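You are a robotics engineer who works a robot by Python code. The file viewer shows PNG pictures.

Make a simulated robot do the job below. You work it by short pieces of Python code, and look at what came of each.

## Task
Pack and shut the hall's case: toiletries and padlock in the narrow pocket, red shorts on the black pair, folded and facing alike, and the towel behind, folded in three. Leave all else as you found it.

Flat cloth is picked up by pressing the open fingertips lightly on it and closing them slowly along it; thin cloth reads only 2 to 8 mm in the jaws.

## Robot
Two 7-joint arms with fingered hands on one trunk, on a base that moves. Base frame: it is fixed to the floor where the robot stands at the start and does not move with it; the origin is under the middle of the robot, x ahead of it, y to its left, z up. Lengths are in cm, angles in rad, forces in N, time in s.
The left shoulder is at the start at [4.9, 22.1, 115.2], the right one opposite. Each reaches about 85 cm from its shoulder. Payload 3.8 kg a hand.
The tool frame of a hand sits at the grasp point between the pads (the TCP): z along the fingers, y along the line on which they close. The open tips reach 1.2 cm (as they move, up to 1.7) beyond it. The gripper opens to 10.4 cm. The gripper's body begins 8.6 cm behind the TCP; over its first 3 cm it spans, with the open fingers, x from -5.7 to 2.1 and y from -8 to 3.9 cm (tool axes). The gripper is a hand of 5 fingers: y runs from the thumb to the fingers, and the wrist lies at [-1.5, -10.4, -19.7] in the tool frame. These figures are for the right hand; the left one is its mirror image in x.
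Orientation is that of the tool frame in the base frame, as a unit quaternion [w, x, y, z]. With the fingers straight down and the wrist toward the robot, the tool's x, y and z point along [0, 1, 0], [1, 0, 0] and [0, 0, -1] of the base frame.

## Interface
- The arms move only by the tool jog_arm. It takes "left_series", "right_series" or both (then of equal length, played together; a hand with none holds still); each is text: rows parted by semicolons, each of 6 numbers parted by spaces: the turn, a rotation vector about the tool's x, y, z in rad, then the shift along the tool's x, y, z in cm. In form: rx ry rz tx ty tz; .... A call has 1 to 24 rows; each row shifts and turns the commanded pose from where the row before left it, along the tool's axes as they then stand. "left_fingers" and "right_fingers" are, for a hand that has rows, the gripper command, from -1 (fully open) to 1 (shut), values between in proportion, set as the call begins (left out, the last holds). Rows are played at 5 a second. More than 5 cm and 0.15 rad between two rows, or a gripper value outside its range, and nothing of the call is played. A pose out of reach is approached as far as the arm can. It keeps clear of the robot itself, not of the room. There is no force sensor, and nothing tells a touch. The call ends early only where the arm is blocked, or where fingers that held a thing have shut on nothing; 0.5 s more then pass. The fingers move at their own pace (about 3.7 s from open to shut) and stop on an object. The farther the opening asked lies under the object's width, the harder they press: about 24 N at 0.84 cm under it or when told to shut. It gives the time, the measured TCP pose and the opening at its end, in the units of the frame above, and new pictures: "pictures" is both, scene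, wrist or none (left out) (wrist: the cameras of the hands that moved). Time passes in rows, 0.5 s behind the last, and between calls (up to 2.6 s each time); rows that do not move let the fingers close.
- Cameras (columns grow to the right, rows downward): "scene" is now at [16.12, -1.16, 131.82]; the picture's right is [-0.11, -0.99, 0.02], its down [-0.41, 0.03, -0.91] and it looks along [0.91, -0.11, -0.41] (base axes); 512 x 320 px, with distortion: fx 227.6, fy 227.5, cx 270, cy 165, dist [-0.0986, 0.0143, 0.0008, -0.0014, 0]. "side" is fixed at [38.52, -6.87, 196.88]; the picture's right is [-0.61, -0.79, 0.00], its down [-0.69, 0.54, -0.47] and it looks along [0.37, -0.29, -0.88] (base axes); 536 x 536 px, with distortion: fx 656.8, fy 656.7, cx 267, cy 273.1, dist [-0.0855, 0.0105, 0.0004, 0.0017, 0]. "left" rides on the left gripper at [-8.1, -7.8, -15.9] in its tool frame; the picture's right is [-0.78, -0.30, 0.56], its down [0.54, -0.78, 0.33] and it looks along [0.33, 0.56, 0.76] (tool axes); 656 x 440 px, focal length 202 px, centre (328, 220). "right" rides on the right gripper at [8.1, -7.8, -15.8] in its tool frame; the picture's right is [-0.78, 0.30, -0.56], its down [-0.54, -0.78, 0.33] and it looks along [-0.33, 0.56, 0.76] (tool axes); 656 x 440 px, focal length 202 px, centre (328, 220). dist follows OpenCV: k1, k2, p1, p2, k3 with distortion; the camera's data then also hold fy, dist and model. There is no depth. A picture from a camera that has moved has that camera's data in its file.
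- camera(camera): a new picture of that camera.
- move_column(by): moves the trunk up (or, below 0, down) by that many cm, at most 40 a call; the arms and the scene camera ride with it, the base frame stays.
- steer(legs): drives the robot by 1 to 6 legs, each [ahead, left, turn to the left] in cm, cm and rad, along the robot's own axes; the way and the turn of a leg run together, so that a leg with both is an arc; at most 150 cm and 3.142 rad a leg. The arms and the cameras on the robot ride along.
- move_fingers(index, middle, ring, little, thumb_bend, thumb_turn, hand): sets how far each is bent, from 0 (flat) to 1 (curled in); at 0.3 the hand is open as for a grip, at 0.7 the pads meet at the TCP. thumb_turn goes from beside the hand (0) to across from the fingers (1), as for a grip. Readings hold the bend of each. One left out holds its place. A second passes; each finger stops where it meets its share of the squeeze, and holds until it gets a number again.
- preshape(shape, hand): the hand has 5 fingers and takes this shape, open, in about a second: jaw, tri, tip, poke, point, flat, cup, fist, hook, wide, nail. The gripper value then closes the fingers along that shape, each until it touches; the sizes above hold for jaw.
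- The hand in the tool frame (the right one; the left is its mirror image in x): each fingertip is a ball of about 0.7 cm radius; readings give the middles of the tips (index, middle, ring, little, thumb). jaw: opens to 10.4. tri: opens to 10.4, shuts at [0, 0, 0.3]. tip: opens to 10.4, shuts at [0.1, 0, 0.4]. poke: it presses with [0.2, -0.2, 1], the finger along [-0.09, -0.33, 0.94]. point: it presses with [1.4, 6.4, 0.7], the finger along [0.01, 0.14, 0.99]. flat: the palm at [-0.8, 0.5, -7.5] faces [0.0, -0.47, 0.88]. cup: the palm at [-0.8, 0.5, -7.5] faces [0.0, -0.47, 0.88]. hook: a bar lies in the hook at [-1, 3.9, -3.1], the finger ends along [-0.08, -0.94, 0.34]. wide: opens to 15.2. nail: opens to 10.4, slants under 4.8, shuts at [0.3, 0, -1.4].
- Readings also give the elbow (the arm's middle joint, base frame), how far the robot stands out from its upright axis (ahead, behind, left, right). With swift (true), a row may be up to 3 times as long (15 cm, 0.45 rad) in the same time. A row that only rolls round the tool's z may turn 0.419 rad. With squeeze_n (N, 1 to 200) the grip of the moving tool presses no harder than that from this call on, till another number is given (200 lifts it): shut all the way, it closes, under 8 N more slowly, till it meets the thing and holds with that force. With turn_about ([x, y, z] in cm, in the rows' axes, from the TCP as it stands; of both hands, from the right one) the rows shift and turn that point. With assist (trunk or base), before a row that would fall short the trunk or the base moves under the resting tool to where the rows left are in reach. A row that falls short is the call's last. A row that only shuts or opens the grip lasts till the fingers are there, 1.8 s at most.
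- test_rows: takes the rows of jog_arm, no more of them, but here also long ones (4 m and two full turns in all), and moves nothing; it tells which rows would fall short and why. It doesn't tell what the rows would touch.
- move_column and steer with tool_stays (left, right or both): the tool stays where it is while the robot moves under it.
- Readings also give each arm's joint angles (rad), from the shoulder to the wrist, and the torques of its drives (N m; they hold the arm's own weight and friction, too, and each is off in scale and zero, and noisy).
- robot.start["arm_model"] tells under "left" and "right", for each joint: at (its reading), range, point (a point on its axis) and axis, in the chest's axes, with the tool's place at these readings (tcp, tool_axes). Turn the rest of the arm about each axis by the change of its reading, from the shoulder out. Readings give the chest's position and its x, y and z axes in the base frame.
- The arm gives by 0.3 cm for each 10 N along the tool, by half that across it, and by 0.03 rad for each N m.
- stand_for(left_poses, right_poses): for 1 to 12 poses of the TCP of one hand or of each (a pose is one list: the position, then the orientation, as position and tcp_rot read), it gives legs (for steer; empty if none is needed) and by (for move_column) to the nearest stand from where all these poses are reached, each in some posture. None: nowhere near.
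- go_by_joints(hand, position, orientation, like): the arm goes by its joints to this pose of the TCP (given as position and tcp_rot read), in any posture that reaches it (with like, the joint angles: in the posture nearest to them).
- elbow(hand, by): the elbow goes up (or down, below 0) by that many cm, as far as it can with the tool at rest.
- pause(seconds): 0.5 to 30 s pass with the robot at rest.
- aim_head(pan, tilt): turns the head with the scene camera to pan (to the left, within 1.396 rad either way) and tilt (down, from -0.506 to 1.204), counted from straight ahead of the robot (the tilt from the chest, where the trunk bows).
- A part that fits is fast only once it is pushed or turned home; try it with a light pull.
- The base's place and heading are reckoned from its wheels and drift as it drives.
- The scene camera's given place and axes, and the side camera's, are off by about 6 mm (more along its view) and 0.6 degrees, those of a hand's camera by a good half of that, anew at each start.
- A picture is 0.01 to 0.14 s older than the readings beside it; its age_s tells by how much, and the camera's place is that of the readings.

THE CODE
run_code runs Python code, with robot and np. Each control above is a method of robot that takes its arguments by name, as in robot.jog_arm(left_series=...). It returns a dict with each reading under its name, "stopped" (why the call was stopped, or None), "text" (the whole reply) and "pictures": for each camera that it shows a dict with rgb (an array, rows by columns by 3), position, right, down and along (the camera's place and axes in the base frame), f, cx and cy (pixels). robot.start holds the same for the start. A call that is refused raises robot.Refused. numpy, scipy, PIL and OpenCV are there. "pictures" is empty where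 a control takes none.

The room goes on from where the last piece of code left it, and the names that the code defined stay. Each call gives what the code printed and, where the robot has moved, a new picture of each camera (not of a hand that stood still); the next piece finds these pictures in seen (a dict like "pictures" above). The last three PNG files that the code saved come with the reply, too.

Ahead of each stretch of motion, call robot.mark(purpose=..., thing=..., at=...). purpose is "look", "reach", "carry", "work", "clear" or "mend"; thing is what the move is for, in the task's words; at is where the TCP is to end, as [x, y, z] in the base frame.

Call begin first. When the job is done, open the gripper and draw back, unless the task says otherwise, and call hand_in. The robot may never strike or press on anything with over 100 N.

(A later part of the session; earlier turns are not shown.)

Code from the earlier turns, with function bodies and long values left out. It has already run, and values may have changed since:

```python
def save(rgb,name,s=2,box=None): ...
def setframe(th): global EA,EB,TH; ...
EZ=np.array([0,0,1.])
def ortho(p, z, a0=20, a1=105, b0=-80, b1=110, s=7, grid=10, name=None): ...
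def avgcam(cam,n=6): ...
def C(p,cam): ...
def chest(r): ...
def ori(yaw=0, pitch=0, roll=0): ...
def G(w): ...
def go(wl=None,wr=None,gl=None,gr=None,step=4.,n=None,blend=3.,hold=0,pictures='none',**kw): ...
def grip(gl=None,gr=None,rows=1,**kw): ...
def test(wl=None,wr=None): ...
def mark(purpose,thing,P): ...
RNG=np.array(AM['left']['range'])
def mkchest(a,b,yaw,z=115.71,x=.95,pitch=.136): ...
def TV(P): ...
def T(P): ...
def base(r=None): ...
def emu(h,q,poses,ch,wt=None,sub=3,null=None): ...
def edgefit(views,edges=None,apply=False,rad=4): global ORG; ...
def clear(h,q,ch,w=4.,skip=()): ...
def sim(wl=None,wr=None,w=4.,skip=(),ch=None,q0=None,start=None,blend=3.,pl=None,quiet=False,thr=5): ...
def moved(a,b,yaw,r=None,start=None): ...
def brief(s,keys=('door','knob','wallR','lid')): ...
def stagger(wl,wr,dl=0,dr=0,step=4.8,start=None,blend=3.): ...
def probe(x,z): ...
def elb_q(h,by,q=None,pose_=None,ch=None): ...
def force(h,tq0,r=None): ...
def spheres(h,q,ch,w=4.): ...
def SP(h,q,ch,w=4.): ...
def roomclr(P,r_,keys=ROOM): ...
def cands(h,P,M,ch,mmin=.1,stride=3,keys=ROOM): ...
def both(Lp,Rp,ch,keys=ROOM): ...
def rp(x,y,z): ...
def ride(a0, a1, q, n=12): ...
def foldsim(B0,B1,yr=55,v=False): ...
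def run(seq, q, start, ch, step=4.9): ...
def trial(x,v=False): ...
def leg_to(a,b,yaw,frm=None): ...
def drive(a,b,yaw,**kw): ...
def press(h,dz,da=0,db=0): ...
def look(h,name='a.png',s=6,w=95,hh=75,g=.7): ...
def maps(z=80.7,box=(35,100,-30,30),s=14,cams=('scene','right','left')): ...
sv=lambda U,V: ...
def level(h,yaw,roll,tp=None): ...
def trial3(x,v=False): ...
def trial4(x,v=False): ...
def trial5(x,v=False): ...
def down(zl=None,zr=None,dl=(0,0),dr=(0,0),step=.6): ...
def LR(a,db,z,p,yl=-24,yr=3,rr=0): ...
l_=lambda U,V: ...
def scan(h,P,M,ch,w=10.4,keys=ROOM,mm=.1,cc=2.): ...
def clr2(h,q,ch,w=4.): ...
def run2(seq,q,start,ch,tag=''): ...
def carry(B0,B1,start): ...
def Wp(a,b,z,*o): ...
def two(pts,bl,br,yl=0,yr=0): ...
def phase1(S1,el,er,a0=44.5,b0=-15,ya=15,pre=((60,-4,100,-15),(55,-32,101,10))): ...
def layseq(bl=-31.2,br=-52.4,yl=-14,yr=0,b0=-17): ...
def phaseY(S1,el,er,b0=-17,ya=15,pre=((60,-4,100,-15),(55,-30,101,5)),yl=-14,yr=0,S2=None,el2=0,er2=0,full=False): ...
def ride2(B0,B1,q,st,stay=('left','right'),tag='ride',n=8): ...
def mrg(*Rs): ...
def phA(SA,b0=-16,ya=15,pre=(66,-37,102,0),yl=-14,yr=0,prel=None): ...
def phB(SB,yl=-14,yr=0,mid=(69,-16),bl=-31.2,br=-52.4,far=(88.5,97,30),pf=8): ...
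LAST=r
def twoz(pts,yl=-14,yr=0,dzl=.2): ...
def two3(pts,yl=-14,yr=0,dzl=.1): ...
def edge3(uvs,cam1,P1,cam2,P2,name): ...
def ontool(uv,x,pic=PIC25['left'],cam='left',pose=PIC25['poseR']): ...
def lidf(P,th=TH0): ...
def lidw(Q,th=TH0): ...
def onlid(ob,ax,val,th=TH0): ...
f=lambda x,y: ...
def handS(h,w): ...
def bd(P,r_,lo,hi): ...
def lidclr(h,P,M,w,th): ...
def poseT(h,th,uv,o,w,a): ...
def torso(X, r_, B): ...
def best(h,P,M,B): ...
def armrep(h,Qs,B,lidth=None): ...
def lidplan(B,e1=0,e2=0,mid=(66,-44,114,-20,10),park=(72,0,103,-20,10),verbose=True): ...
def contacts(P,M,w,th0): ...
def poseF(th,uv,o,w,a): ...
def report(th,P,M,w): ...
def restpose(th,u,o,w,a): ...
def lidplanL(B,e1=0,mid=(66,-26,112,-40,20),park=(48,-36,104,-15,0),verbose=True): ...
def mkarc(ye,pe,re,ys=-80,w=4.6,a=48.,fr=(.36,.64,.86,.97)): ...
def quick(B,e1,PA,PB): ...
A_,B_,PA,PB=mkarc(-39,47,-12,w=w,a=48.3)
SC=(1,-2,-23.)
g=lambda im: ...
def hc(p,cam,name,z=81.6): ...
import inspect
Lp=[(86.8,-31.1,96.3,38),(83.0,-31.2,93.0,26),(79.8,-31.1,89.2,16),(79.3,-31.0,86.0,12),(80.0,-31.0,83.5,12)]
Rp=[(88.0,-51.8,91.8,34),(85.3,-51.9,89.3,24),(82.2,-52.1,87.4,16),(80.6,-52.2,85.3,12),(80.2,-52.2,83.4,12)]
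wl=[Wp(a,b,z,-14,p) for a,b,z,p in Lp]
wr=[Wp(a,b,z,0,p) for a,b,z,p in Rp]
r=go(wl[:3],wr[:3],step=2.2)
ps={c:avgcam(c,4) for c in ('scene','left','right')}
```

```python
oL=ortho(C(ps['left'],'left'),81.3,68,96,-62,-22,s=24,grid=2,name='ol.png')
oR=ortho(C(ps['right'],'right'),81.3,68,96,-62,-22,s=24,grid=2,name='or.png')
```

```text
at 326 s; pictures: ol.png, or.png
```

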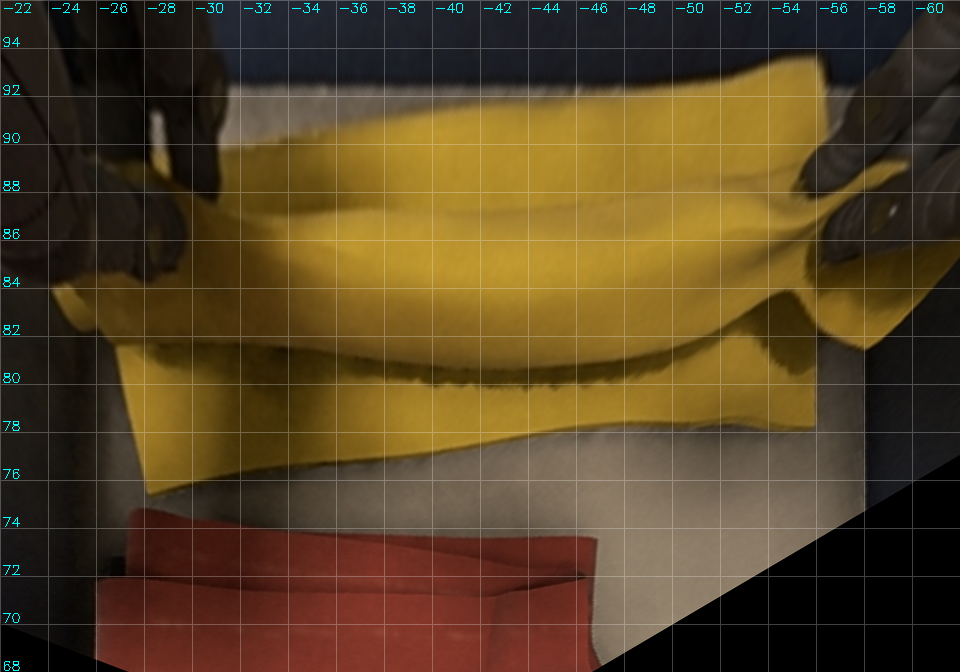

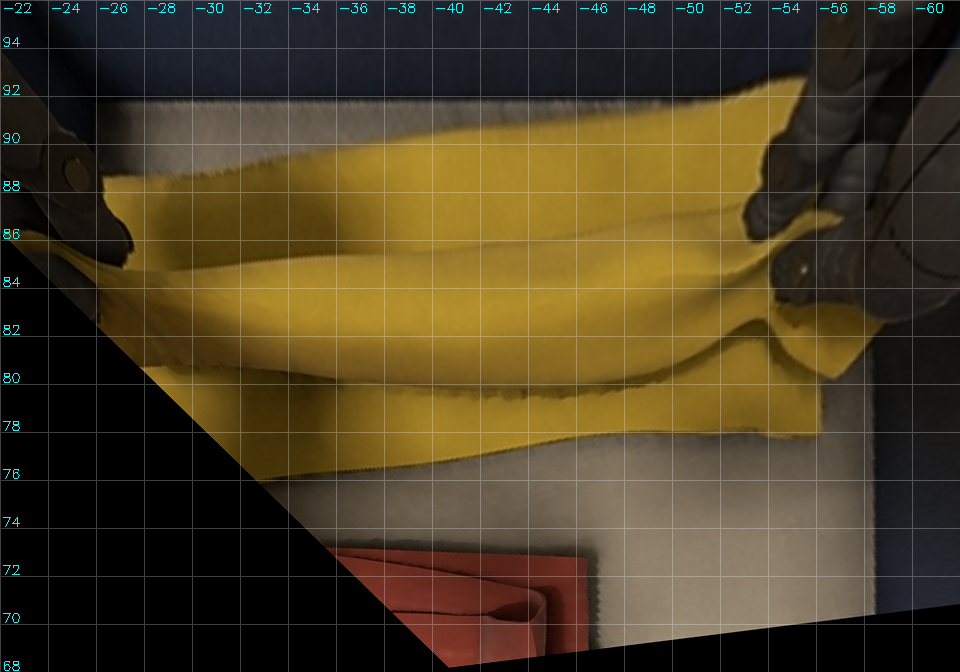

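```python
wl=[Wp(78.2,-31.0,86.3,-14,12),Wp(77.6,-31.0,83.6,-14,12)]
wr=[Wp(80.9,-52.2,85.3,0,12),Wp(80.3,-52.2,83.4,0,12)]
o=sim(wl,wr,w=0.5)
mark('mend','towel',wl[-1][0])
r=go(wl,wr,step=1.6)
ps={c:avgcam(c,4) for c in ('scene','left','right')}
oL=ortho(C(ps['left'],'left'),81.8,68,96,-62,-22,s=24,grid=2,name='ol.png')
oR=ortho(C(ps['right'],'right'),81.8,68,96,-62,-22,s=24,grid=2,name='or.png')
save(g(ps['scene']['rgb']),'sc.png',5,(220,50,400,190))
```

```text
left n 3 margin 0.37 j2@2 end q [ 1.41 -0.03 -1.59  0.97  0.49 -1.06  1.34] elbow [ 52.29   4.02 107.01] {'table': (2.1, 'tip', 2), 'caseL': (0.8, 'curl', 2), 'handle': (4.8, 'palm', 2)}
right n 3 margin 0.59 j4@1 end q [ 1.43  0.65 -1.54  0.84  1.6  -0.47 -0.14] elbow [ 34.48 -48.72 108.69] {'table': (1.9, 'tip', 2), 'caseR': (1.3, 'palm', 2), 'lid': (0.6, 'wr', 2)}
arm-arm (3.2, 'cam', 'cam', 0)
t 327.7 stopped None
  left tcp [ 77.5  -31.08  83.73] err [-0.1  -0.08  0.13] 0.001 w 0.53 elbow [ 52.38   4.05 107.21] q [ 1.42 -0.03 -1.6   0.98  0.5  -1.06  1.35] tq [12.18 -1.72  2.28  2.74 -0.4  -0.04 -0.06]
  right tcp [ 80.31 -52.16  83.48] err [0.01 0.04 0.08] 0.003 w 0.0 elbow [ 34.51 -48.72 108.69] q [ 1.43  0.65 -1.52  0.84  1.58 -0.48 -0.12] tq [24.2   2.12  5.54 -0.01 -0.08  0.69 -0.07]
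at 328 s; pictures: scene, right, left, side, ol.png, or.png, sc.png
```

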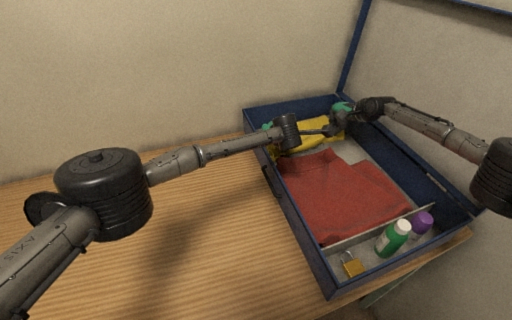

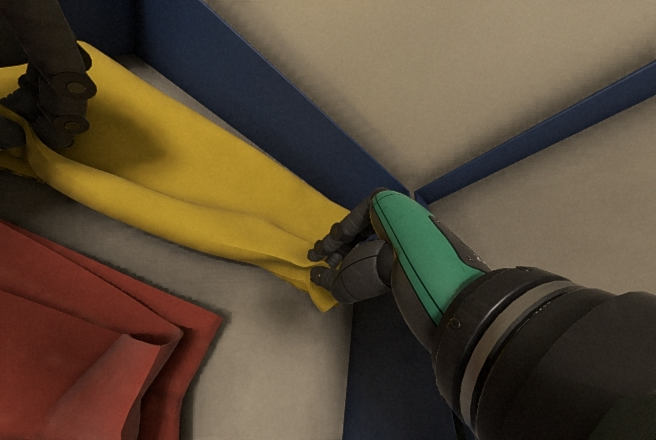

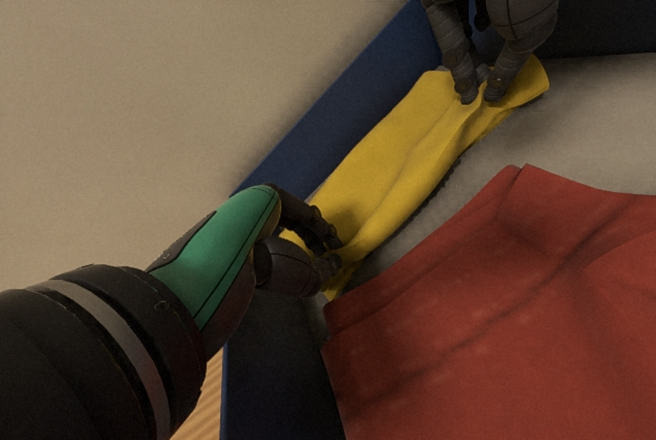

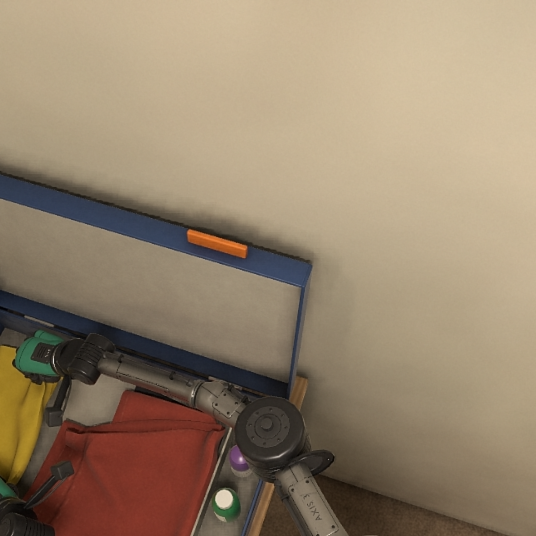

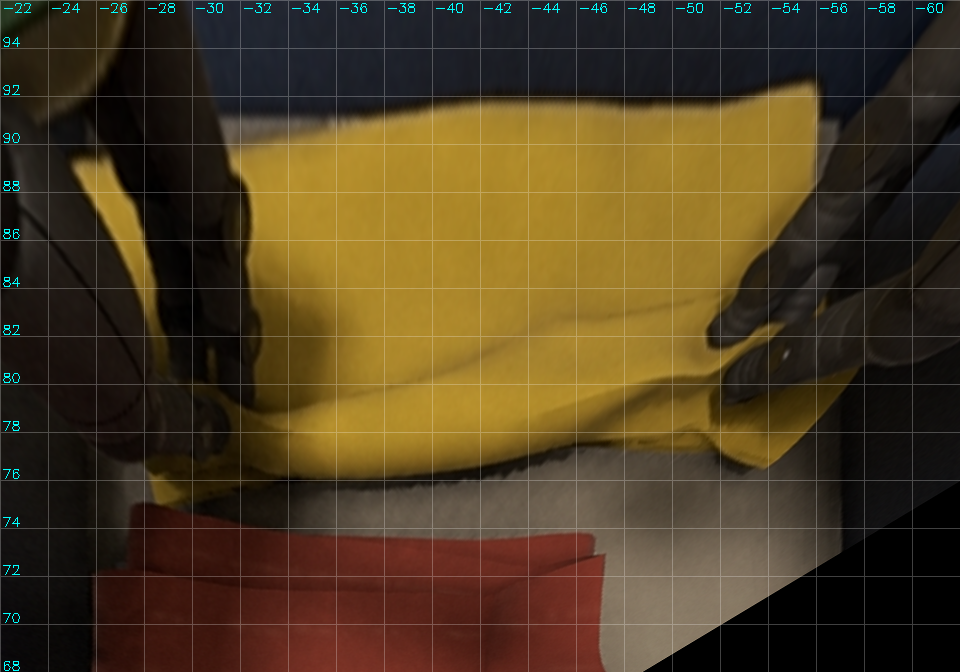

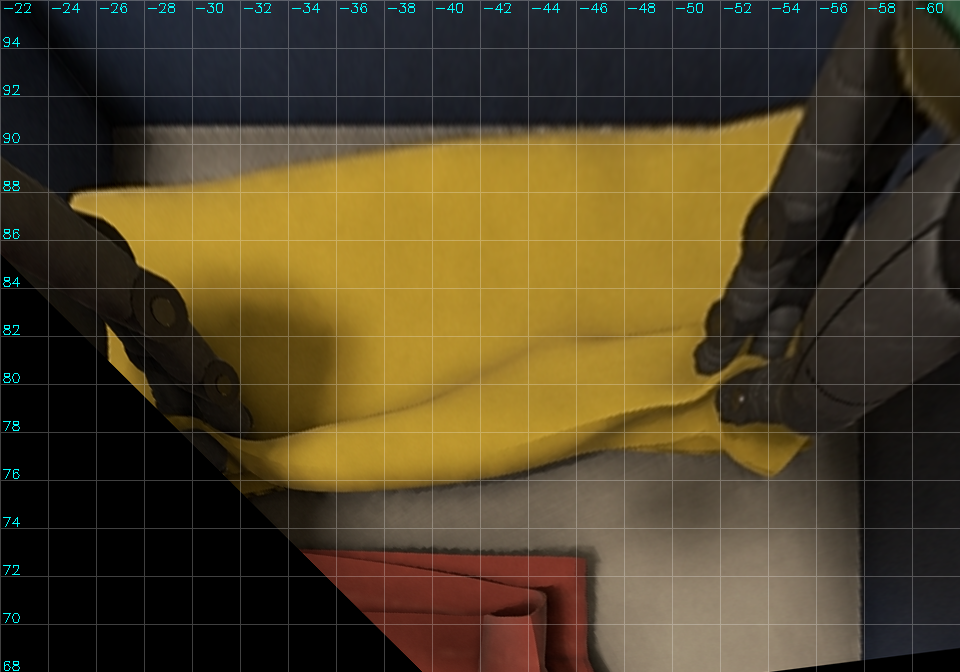

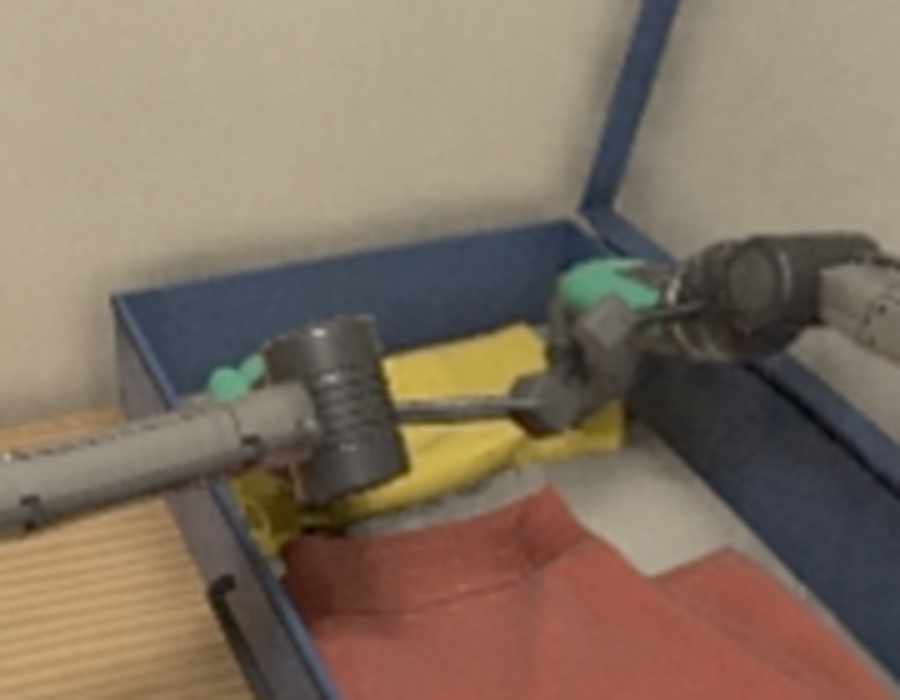

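```python
wl=[Wp(77.6,-31.0,90,-14,12),Wp(76.5,-30.5,97.5,-14,12)]
wr=[Wp(80.3,-52.2,90,0,7),Wp(78.5,-51.0,97.5,0,2)]
o=sim(wl,wr,w=2.4)
mark('clear','towel',wl[-1][0])
r=grip(G(2.4),G(2.4))
r=go(wl,wr,step=2.5)
ps={c:avgcam(c,4) for c in ('scene','left','right','side')}
oL=ortho(C(ps['left'],'left'),81.6,68,96,-62,-22,s=24,grid=2,name='ol.png')
oR=ortho(C(ps['right'],'right'),81.6,68,96,-62,-22,s=24,grid=2,name='or.png')
save(g(ps['scene']['rgb']),'sc.png',5,(220,50,400,190))
```

```text
left n 8 margin 0.38 j2@0 end q [ 1.62  0.06 -1.48  1.19  0.66 -1.29  1.24] elbow [ 54.27   6.15 113.22] {'table': (3.0, 'tip', 0), 'caseL': (1.0, 'curl', 0)}
right n 8 margin 0.59 j4@0 end q [ 1.72  0.68 -1.55  0.94  1.56 -0.92  0.  ] elbow [ 34.58 -49.64 115.83] {'table': (2.8, 'tip', 0), 'caseR': (1.4, 'curl', 0), 'lid': (0.6, 'wr', 0)}
arm-arm (3.3, 'cam', 'cam', 0)
t 329.0 stopped None
  left tcp [ 77.56 -31.    83.55] err [-0.04 -0.   -0.05] 0.002 w 2.54 elbow [ 52.38   4.05 107.21] q [ 1.42 -0.03 -1.61  0.98  0.5  -1.06  1.35] tq [13.55 -1.96  3.    2.95 -0.86  0.1   0.01]
  right tcp [ 80.33 -52.21  83.4 ] err [ 0.03 -0.01  0.  ] 0.003 w 2.47 elbow [ 34.54 -48.72 108.58] q [ 1.43  0.65 -1.52  0.84  1.58 -0.48 -0.12] tq [24.5   1.34  5.97  0.29  0.05  0.98 -0.1 ]
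t 331.3 stopped None
  left tcp [ 76.45 -30.49  97.43] err [-0.05  0.01 -0.07] 0.002 w 2.5 elbow [ 54.31   6.22 112.91] q [ 1.61  0.06 -1.46  1.2   0.65 -1.3   1.24] tq [13.13 -0.84  3.74  2.15 -0.94  0.24 -0.05]
  right tcp [ 78.48 -51.02  97.59] err [-0.02 -0.02  0.09] 0.006 w 2.45 elbow [ 34.5  -49.83 115.81] q [ 1.72  0.69 -1.54  0.96  1.55 -0.93  0.02] tq [24.74 -0.06  6.27  0.02 -0.05  0.77 -0.1 ]
at 331 s; pictures: scene, right, left, side, ol.png, or.png, sc.png
```

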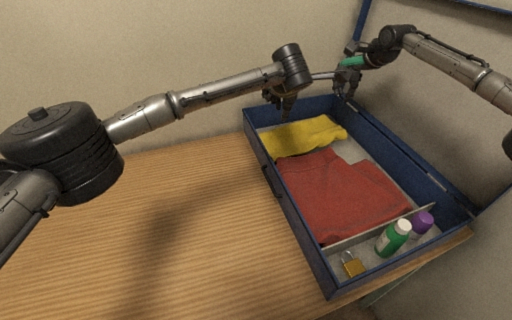

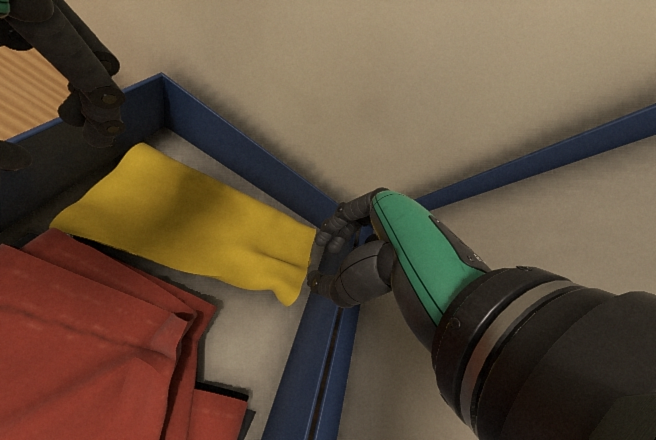

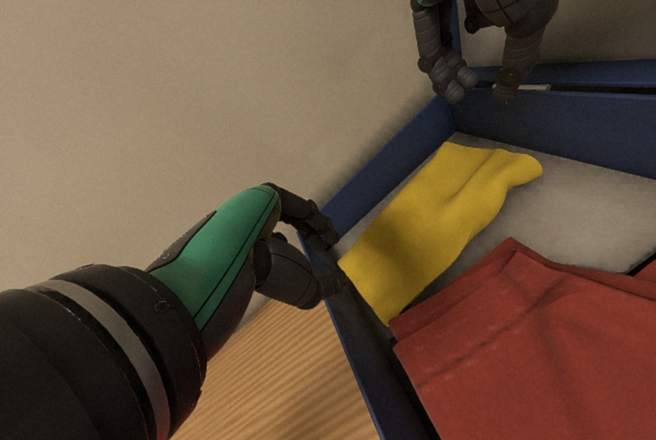

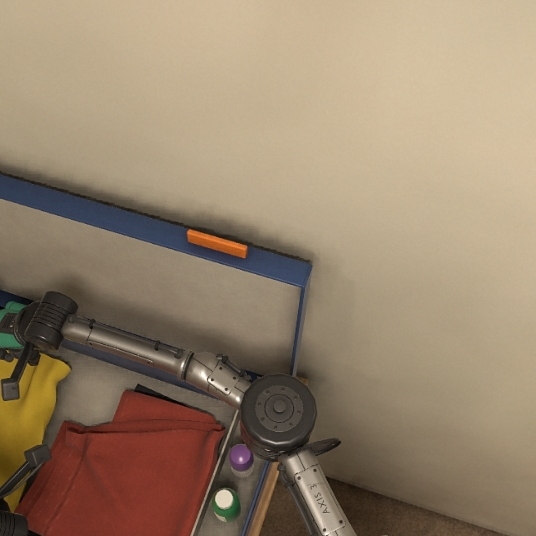

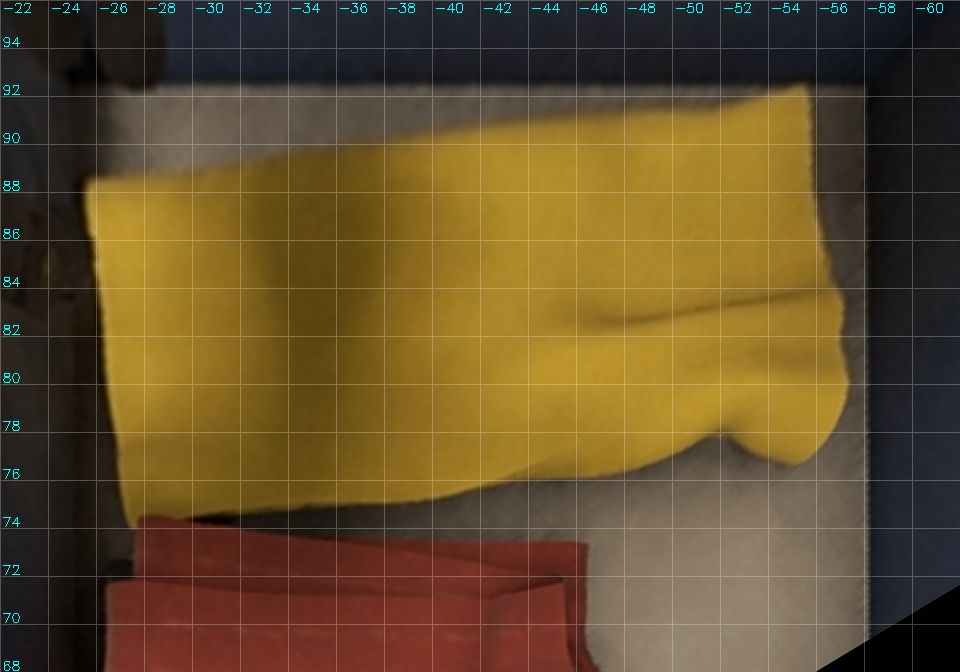

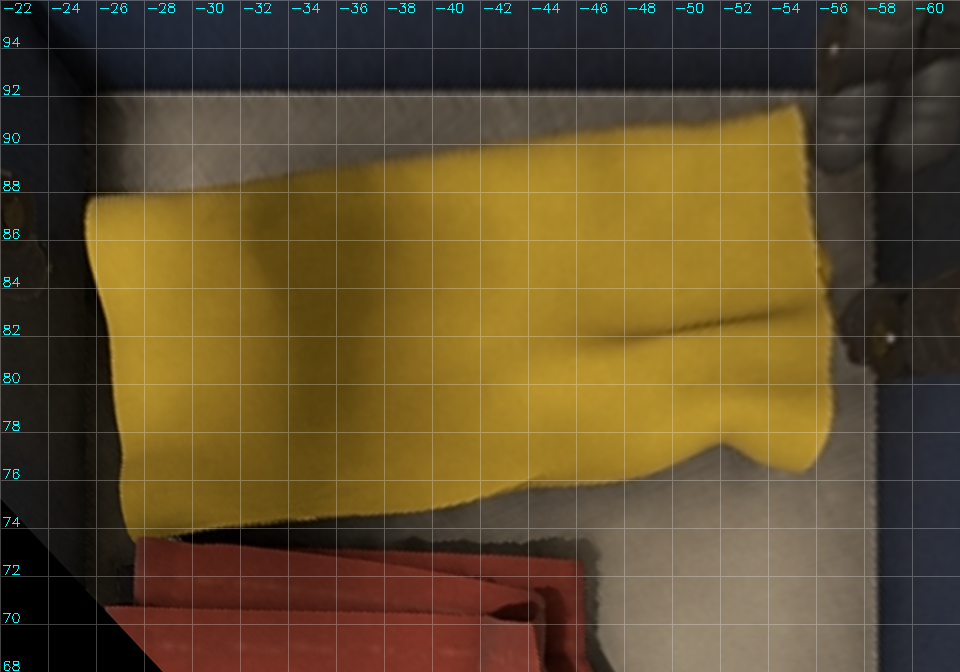

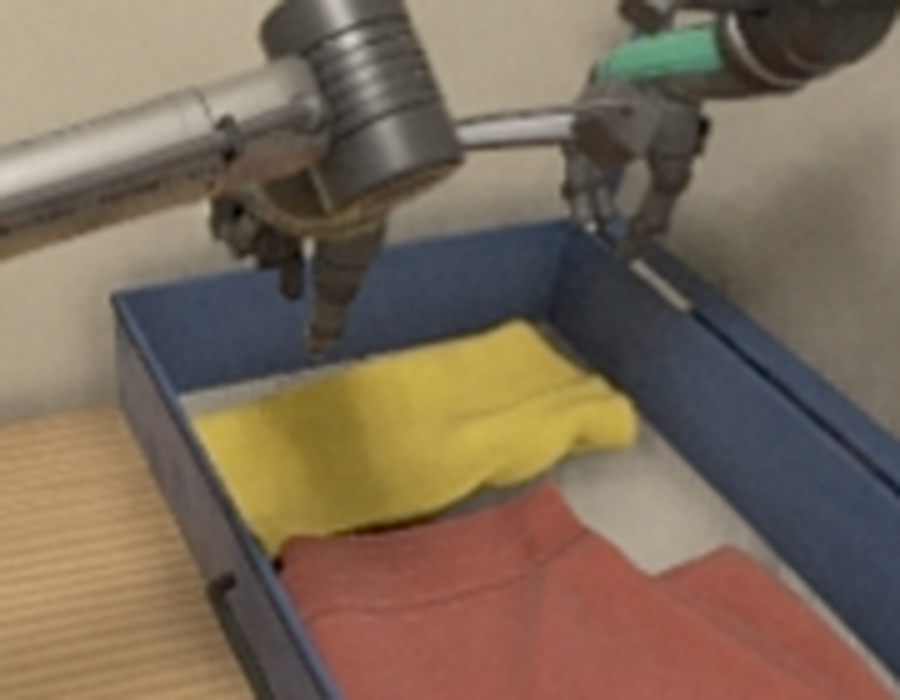

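```python
ps={c:avgcam(c,10) for c in ('scene','left','right','side')}
save(g(ps['left']['rgb']),'l.png',7,(400,120,560,250))
save(g(ps['right']['rgb']),'r.png',7,(190,200,350,320))
save(g(ps['side']['rgb']),'s.png',6,(0,330,120,500))
```

```text
at 331 s; pictures: l.png, r.png, s.png
```

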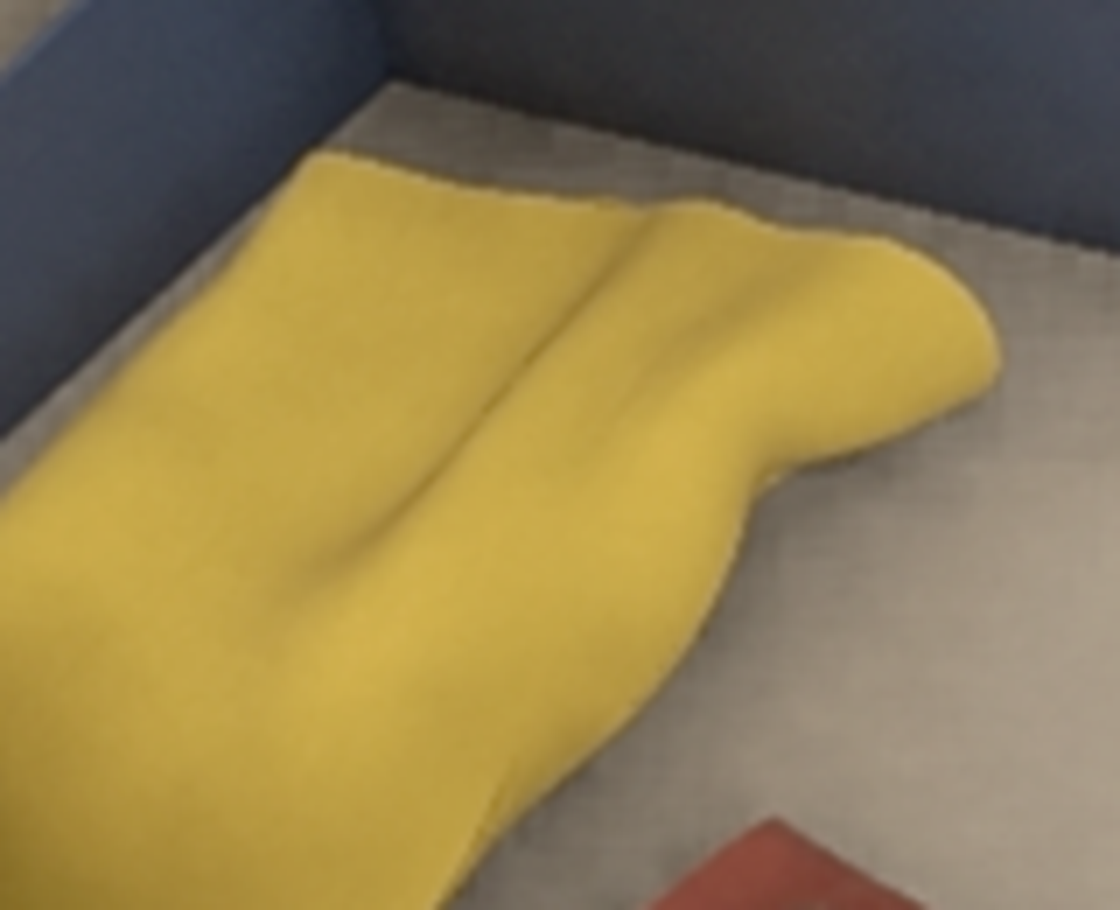

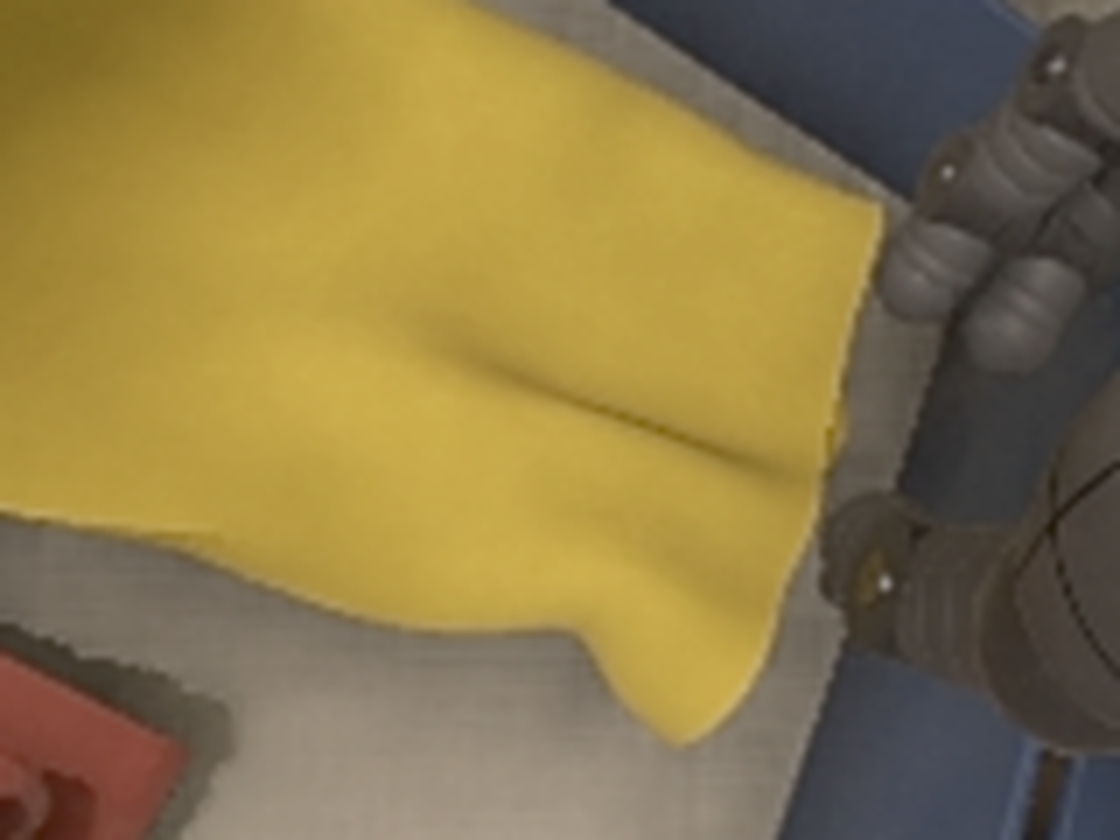

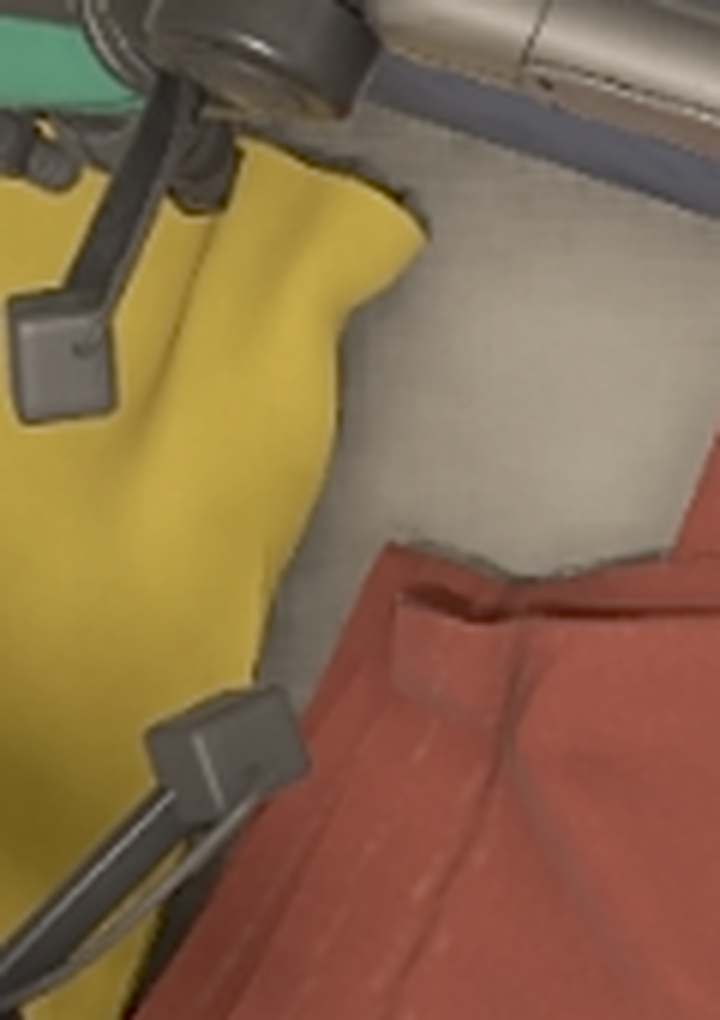

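```python
wl=[Wp(74,-21,100.5,-16,12),Wp(73,3,102,-10,15)]
wr=[Wp(74,-48.5,105,-8,4),Wp(68,-42,119,-35,14)]
o=sim(wl,wr,w=5.2)
test(wl,wr)
print(type(o), o.keys() if isinstance(o,dict) else len(o))
print(SC)
for P,M in PA+PB: print(T(P).round(1))
import dis
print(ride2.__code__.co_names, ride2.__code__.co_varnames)
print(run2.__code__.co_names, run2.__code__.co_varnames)
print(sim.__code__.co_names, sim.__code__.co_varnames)
```

```text
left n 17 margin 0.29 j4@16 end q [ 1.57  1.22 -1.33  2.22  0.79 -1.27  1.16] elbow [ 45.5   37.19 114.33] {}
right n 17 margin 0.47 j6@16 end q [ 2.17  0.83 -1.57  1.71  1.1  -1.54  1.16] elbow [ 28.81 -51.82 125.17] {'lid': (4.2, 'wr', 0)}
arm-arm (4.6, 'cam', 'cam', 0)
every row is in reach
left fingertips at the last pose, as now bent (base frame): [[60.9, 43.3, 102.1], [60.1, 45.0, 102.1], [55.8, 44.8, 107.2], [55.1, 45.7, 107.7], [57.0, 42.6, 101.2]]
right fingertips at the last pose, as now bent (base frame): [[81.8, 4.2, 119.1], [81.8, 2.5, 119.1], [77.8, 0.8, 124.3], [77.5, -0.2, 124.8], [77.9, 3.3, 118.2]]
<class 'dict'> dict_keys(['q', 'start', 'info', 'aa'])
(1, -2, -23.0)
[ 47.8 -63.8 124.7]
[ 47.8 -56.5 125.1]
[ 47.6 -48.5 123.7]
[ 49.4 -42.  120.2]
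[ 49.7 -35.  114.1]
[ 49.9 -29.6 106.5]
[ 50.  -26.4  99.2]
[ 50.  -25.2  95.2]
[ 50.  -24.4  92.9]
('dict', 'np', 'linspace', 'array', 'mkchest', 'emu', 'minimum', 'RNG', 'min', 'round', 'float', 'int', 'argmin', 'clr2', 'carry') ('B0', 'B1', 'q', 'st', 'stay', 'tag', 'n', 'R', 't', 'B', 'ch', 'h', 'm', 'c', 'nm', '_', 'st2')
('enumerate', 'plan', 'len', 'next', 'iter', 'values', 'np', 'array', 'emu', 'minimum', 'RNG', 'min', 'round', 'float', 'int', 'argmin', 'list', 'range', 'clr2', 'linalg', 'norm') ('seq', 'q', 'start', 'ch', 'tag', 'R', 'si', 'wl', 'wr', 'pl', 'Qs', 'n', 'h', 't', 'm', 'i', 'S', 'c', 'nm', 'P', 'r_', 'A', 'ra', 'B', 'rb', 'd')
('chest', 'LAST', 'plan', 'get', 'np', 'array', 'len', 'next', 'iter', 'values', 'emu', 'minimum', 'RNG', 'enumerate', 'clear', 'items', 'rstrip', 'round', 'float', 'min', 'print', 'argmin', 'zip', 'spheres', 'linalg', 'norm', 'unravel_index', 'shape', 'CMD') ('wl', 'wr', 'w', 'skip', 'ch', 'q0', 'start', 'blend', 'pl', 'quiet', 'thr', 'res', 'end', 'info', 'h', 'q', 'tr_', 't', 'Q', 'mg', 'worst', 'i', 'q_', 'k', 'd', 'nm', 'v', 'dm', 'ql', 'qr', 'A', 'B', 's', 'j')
at 331 s; pictures: scene, side
```

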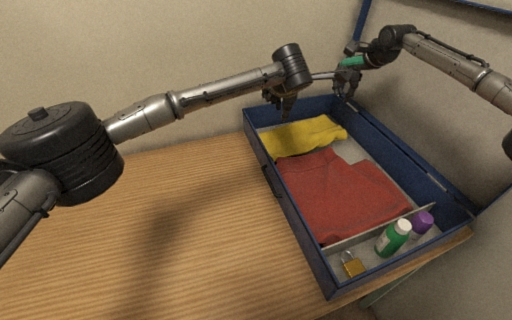

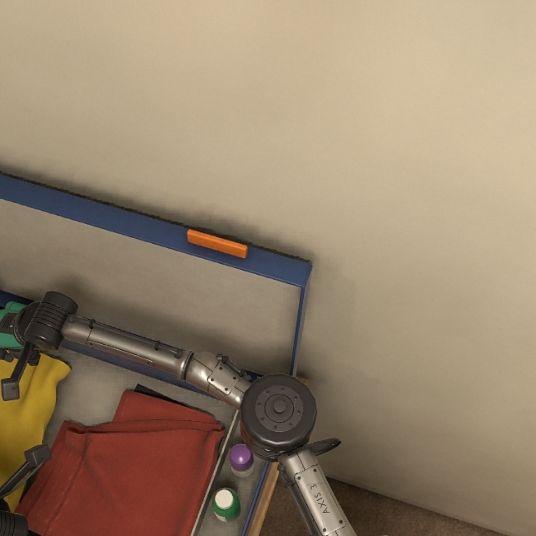

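```python
q=o['q']; st=o['start']
res=ride2(base(),np.array(SC),q,st,stay=('left',))
print(type(res), len(res))
for x in res: print(type(x), x if not isinstance(x,dict) else {k:(np.round(v,2) if isinstance(v,np.ndarray) else v) for k,v in x.items()})
```

```text
<class 'tuple'> 3
<class 'dict'> {'left': array([ 1.59,  1.1 , -1.33,  1.71,  0.83, -1.11,  0.95]), 'right': array([ 2.17,  0.83, -1.57,  1.71,  1.1 , -1.54,  1.16])}
<class 'dict'> {'left': (array([ 58.77,  43.41, 102.  ]), array([[-0.41,  0.88,  0.24],
       [ 0.91,  0.39,  0.11],
       [ 0.  ,  0.26, -0.97]])), 'right': (array([ 64.72, -11.33, 119.  ]), array([[ 0.16,  0.96,  0.24],
       [ 0.99, -0.15, -0.04],
       [-0.  ,  0.24, -0.97]]))}
<class 'dict'> {'mg': (0.36, 'ride', 'l', 4), 'rc': (5.1, 'ride', 'l', ('el', 'door')), 'aa': (99,)}
at 331 s; pictures: none, as the robot has not moved
```

```python
q2,st2,_=res
ch2=mkchest(*SC) if len(inspect.signature(mkchest).parameters)>=3 else mkchest(SC)
P0,M0=PA[0]
reach=[(P0+EZ*3+EB*6,ori(-74,25,-2)),(P0+EZ*2.3+EB*1.5,M0),(P0,M0)]
o2=sim(None,reach,w=5.2,q0=q2,start=st2,ch=ch2)
o3=sim(None,PA[1:]+PB,w=5.2,q0={**q2,**o2['q']},start={**st2,**o2['start']},ch=ch2,skip=('lid',))
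print(T(st2['right'][0]))
for th,(P,M) in zip((96.5,85,72,55,40,25,12,5,0),PA+PB): print(th,report(th,P,M,5.2))
```

```text
right n 11 margin 0.29 j6@6 end q [ 2.21  0.57 -1.76  1.05  0.77 -1.65  1.24] elbow [ 12.85 -45.64 127.39] {'wallR': (1.4, 'tip', 10), 'lid': (-0.0, 'tip', 10)}
arm-arm (27.2, 'sh', 'sh', 0)
right n 28 margin 0.01 j6@26 end q [ 1.76  0.07 -2.1   1.75  0.34 -1.99  2.07] elbow [ 24.11 -35.18 115.22] {'wallR': (2.3, 'tip', 0), 'caseL': (0.5, 'tip', 27), 'lid': (0.1, 'tip', 0)}
arm-arm (9.8, 'cam', 'cam', 16)
[ 47.24 -45.66 119.  ]
th 96 rest 90.3 push 96.4 thumb [47.3 32.9  1.1] idx [49.2 35.9  6.9] mid [47.4 36.   7.2] other 0.4 room 1.4 m0
96.5 None
th 85 rest 79.4 push 84.7 thumb [47.3 33.5  0.3] idx [49.2 36.   6.3] mid [47.4 36.1  6.6] other 0.7 room 8.9 m0
85 None
th 72 rest 67.1 push 71.7 thumb [47.  34.  -0.2] idx [49.2 36.1  5.8] mid [47.4 36.1  6.2] other 1.0 room 17.1 m0
72 None
th 55 rest 55.0 push 57.2 thumb [48.3 33.9 -0.3] idx [51.4 35.3  5.6] mid [49.8 35.   6.2] other 0.7 room 23.7 m0
55 None
th 40 rest 40.0 push 41.5 thumb [48.3 34.  -0.5] idx [52.  34.4  5.1] mid [50.5 33.8  5.9] other 1.2 room 20.8 t00
40 None
th 25 rest 25.0 push 25.8 thumb [48.3 34.4 -0.7] idx [52.3 33.9  4.7] mid [51.  33.   5.3] other 0.7 room 14.0 t00
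25 None
th 12 rest 12.0 push 12.3 thumb [48.3 35.2 -0.8] idx [52.5 33.8  4.3] mid [51.2 32.7  4.8] other 0.7 room 6.3 t00
12 None
th 5 rest 5.0 push 5.3 thumb [48.3 35.8 -0.6] idx [52.5 33.9  4.3] mid [51.2 32.7  4.7] other 0.9 room 2.3 t00
5 None
th 0 rest 0.0 push 1.2 thumb [48.3 36.5  0.2] idx [52.5 34.2  4.9] mid [51.2 33.   5.2] other 1.7 room 0.6 t00
0 None
at 331 s; pictures: none, as the robot has not moved
```

```python
for by in (0,-1.5,-2.5,-4,-6):
    qq=dict(q2)
    if by: 
        e=elb_q('right',by,q=q2['right'],pose_=st2['right'],ch=ch2)
        qq['right']=e if isinstance(e,np.ndarray) else e[0]
    print('--- by',by,np.round(qq['right'],2))
    o2=sim(None,reach,w=5.2,q0=qq,start=st2,ch=ch2)
    o3=sim(None,PA[1:]+PB,w=5.2,q0={**qq,**o2['q']},start={**st2,**o2['start']},ch=ch2)
print(RNG)
```

```text
--- by 0 [ 2.17  0.83 -1.57  1.71  1.1  -1.54  1.16]
right n 11 margin 0.29 j6@6 end q [ 2.21  0.57 -1.76  1.05  0.77 -1.65  1.24] elbow [ 12.85 -45.64 127.39] {'wallR': (1.4, 'tip', 10), 'lid': (-0.0, 'tip', 10)}
arm-arm (27.2, 'sh', 'sh', 0)
right n 28 margin 0.01 j6@26 end q [ 1.76  0.07 -2.1   1.75  0.34 -1.99  2.07] elbow [ 24.11 -35.18 115.22] {'wallR': (2.3, 'tip', 0), 'caseL': (0.5, 'tip', 27), 'lid': (0.1, 'tip', 0)}
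arm-arm (9.8, 'cam', 'cam', 16)
--- by -1.5 [ 2.07  0.83 -1.44  1.71  1.04 -1.6   1.13]
right n 11 margin 0.25 j6@6 end q [ 2.15  0.58 -1.63  1.05  0.68 -1.69  1.2 ] elbow [ 13.3  -45.99 126.11] {'wallR': (1.4, 'tip', 10), 'lid': (-0.0, 'tip', 10)}
arm-arm (27.2, 'sh', 'sh', 0)
right n 28 margin -0.02 j6@20 end q [ 1.68  0.11 -2.03  1.75  0.23 -2.02  1.98] elbow [ 23.6 -36.2 113.1] {'wallR': (2.3, 'tip', 0), 'caseL': (0.5, 'tip', 27), 'lid': (0.1, 'tip', 0)}
arm-arm (9.8, 'cam', 'cam', 16)
--- by -2.5 [ 1.99  0.82 -1.33  1.71  0.99 -1.64  1.11]
right n 11 margin 0.22 j6@6 end q [ 2.1   0.58 -1.54  1.05  0.6  -1.71  1.17] elbow [ 13.66 -46.16 125.18] {'wallR': (1.4, 'tip', 10), 'lid': (-0.0, 'tip', 10)}
arm-arm (27.2, 'sh', 'sh', 0)
right n 28 margin -0.03 j6@19 end q [ 1.62  0.14 -1.97  1.75  0.15 -2.03  1.92] elbow [ 23.15 -36.79 111.53] {'wallR': (2.3, 'tip', 0), 'caseL': (0.5, 'tip', 27), 'lid': (0.1, 'tip', 0)}
arm-arm (9.8, 'cam', 'cam', 16)
--- by -4 [ 1.91  0.8  -1.24  1.71  0.94 -1.68  1.08]
right n 11 margin 0.19 j6@6 end q [ 2.05  0.58 -1.45  1.05  0.53 -1.73  1.14] elbow [ 14.05 -46.25 124.28] {'wallR': (1.4, 'tip', 10), 'lid': (-0.0, 'tip', 10)}
arm-arm (27.2, 'sh', 'sh', 0)
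right n 28 margin -0.05 j6@17 end q [ 1.56  0.16 -1.92  1.75  0.07 -2.03  1.86] elbow [ 22.67 -37.24 110.01] {'wallR': (2.3, 'tip', 0), 'caseL': (0.5, 'tip', 27), 'lid': (0.1, 'tip', 0)}
arm-arm (9.8, 'cam', 'cam', 16)
--- by -6 [ 1.77  0.76 -1.05  1.71  0.83 -1.76  1.01]
right n 11 margin 0.15 j6@5 end q [ 1.96  0.56 -1.28  1.05  0.39 -1.76  1.08] elbow [ 14.84 -46.24 122.61] {'wallR': (1.4, 'tip', 10), 'lid': (-0.0, 'tip', 10)}
arm-arm (27.2, 'sh', 'sh', 0)
right n 28 margin -0.07 j6@15 end q [ 1.45  0.19 -1.82  1.75 -0.08 -2.03  1.74] elbow [ 21.66 -37.78 107.19] {'wallR': (2.3, 'tip', 0), 'caseL': (0.5, 'tip', 27), 'lid': (0.1, 'tip', 0)}
arm-arm (9.8, 'cam', 'cam', 16)
[[-1.15  2.97]
 [-0.4   2.57]
 [-2.57  2.57]
 [ 0.03  2.51]
 [-2.86  2.86]
 [-2.01  2.01]
 [-3.    3.  ]]
at 331 s; pictures: none, as the robot has not moved
```

```python
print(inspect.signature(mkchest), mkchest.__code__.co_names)
print(ch2, chest(LAST) if 'chest' in globals() else '')
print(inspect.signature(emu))
for (P,M) in PA+PB: print(TV(M[:,2]).round(2), TV(M[:,1]).round(2))
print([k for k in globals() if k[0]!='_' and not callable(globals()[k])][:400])
```

```text
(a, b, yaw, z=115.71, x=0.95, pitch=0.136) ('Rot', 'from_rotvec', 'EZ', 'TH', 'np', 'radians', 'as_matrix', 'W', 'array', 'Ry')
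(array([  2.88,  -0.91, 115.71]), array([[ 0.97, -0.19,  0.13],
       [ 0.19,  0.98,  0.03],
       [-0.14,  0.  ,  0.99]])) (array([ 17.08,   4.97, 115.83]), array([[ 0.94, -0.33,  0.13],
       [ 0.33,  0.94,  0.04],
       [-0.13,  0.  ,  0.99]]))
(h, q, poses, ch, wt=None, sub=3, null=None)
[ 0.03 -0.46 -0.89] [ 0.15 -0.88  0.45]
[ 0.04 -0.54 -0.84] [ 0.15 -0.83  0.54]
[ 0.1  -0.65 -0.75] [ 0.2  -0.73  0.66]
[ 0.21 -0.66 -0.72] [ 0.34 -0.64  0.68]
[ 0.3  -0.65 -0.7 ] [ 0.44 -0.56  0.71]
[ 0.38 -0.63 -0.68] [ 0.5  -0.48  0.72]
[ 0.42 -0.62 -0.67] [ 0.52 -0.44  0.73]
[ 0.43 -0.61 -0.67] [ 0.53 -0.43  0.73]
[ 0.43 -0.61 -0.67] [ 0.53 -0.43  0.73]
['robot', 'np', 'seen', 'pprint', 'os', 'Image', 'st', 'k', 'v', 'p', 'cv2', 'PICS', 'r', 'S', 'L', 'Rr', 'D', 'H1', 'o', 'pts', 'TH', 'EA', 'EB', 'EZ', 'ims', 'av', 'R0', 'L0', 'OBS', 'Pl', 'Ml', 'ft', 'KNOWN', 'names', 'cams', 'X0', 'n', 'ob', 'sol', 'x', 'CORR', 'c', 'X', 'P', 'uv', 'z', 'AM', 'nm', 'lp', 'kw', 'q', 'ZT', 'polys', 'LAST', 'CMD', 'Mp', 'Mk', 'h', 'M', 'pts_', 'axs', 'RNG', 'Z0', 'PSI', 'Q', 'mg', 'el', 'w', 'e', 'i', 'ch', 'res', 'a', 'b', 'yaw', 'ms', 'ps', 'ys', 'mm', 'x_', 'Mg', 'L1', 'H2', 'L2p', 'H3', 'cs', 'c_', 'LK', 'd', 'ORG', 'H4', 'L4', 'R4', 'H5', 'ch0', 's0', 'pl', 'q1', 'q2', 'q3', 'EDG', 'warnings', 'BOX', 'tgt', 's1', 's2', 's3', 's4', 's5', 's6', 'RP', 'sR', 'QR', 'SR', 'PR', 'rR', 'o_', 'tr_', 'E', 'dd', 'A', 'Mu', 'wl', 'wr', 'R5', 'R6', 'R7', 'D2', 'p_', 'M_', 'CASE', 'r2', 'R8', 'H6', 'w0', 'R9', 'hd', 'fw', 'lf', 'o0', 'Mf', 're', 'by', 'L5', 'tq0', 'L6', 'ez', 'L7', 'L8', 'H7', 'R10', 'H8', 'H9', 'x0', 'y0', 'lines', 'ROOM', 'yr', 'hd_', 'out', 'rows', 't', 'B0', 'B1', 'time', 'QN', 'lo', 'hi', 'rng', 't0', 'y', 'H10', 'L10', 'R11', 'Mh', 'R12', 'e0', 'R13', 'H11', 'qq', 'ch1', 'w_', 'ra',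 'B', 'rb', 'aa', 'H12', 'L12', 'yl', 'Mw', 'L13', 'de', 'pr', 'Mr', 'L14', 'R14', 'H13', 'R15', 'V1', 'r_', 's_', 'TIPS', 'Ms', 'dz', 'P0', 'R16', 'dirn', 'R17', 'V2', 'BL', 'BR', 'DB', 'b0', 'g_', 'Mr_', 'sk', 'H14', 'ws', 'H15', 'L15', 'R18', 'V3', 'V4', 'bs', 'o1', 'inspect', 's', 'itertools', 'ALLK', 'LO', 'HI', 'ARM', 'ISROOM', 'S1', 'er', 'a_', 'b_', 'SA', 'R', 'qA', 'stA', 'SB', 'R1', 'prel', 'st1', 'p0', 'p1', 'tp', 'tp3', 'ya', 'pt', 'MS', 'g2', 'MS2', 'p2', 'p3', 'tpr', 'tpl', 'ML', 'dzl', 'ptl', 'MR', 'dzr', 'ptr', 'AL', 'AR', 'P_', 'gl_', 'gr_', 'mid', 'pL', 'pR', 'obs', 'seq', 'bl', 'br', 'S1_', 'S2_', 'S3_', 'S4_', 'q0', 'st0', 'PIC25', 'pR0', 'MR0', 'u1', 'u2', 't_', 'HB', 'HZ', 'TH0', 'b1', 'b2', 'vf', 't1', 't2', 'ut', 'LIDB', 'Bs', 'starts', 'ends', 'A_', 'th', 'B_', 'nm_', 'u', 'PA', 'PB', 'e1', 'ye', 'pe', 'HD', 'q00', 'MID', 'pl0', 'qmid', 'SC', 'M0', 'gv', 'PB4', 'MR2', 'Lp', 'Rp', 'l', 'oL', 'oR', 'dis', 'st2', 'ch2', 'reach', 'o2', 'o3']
at 331 s; pictures: none, as the robot has not moved
```

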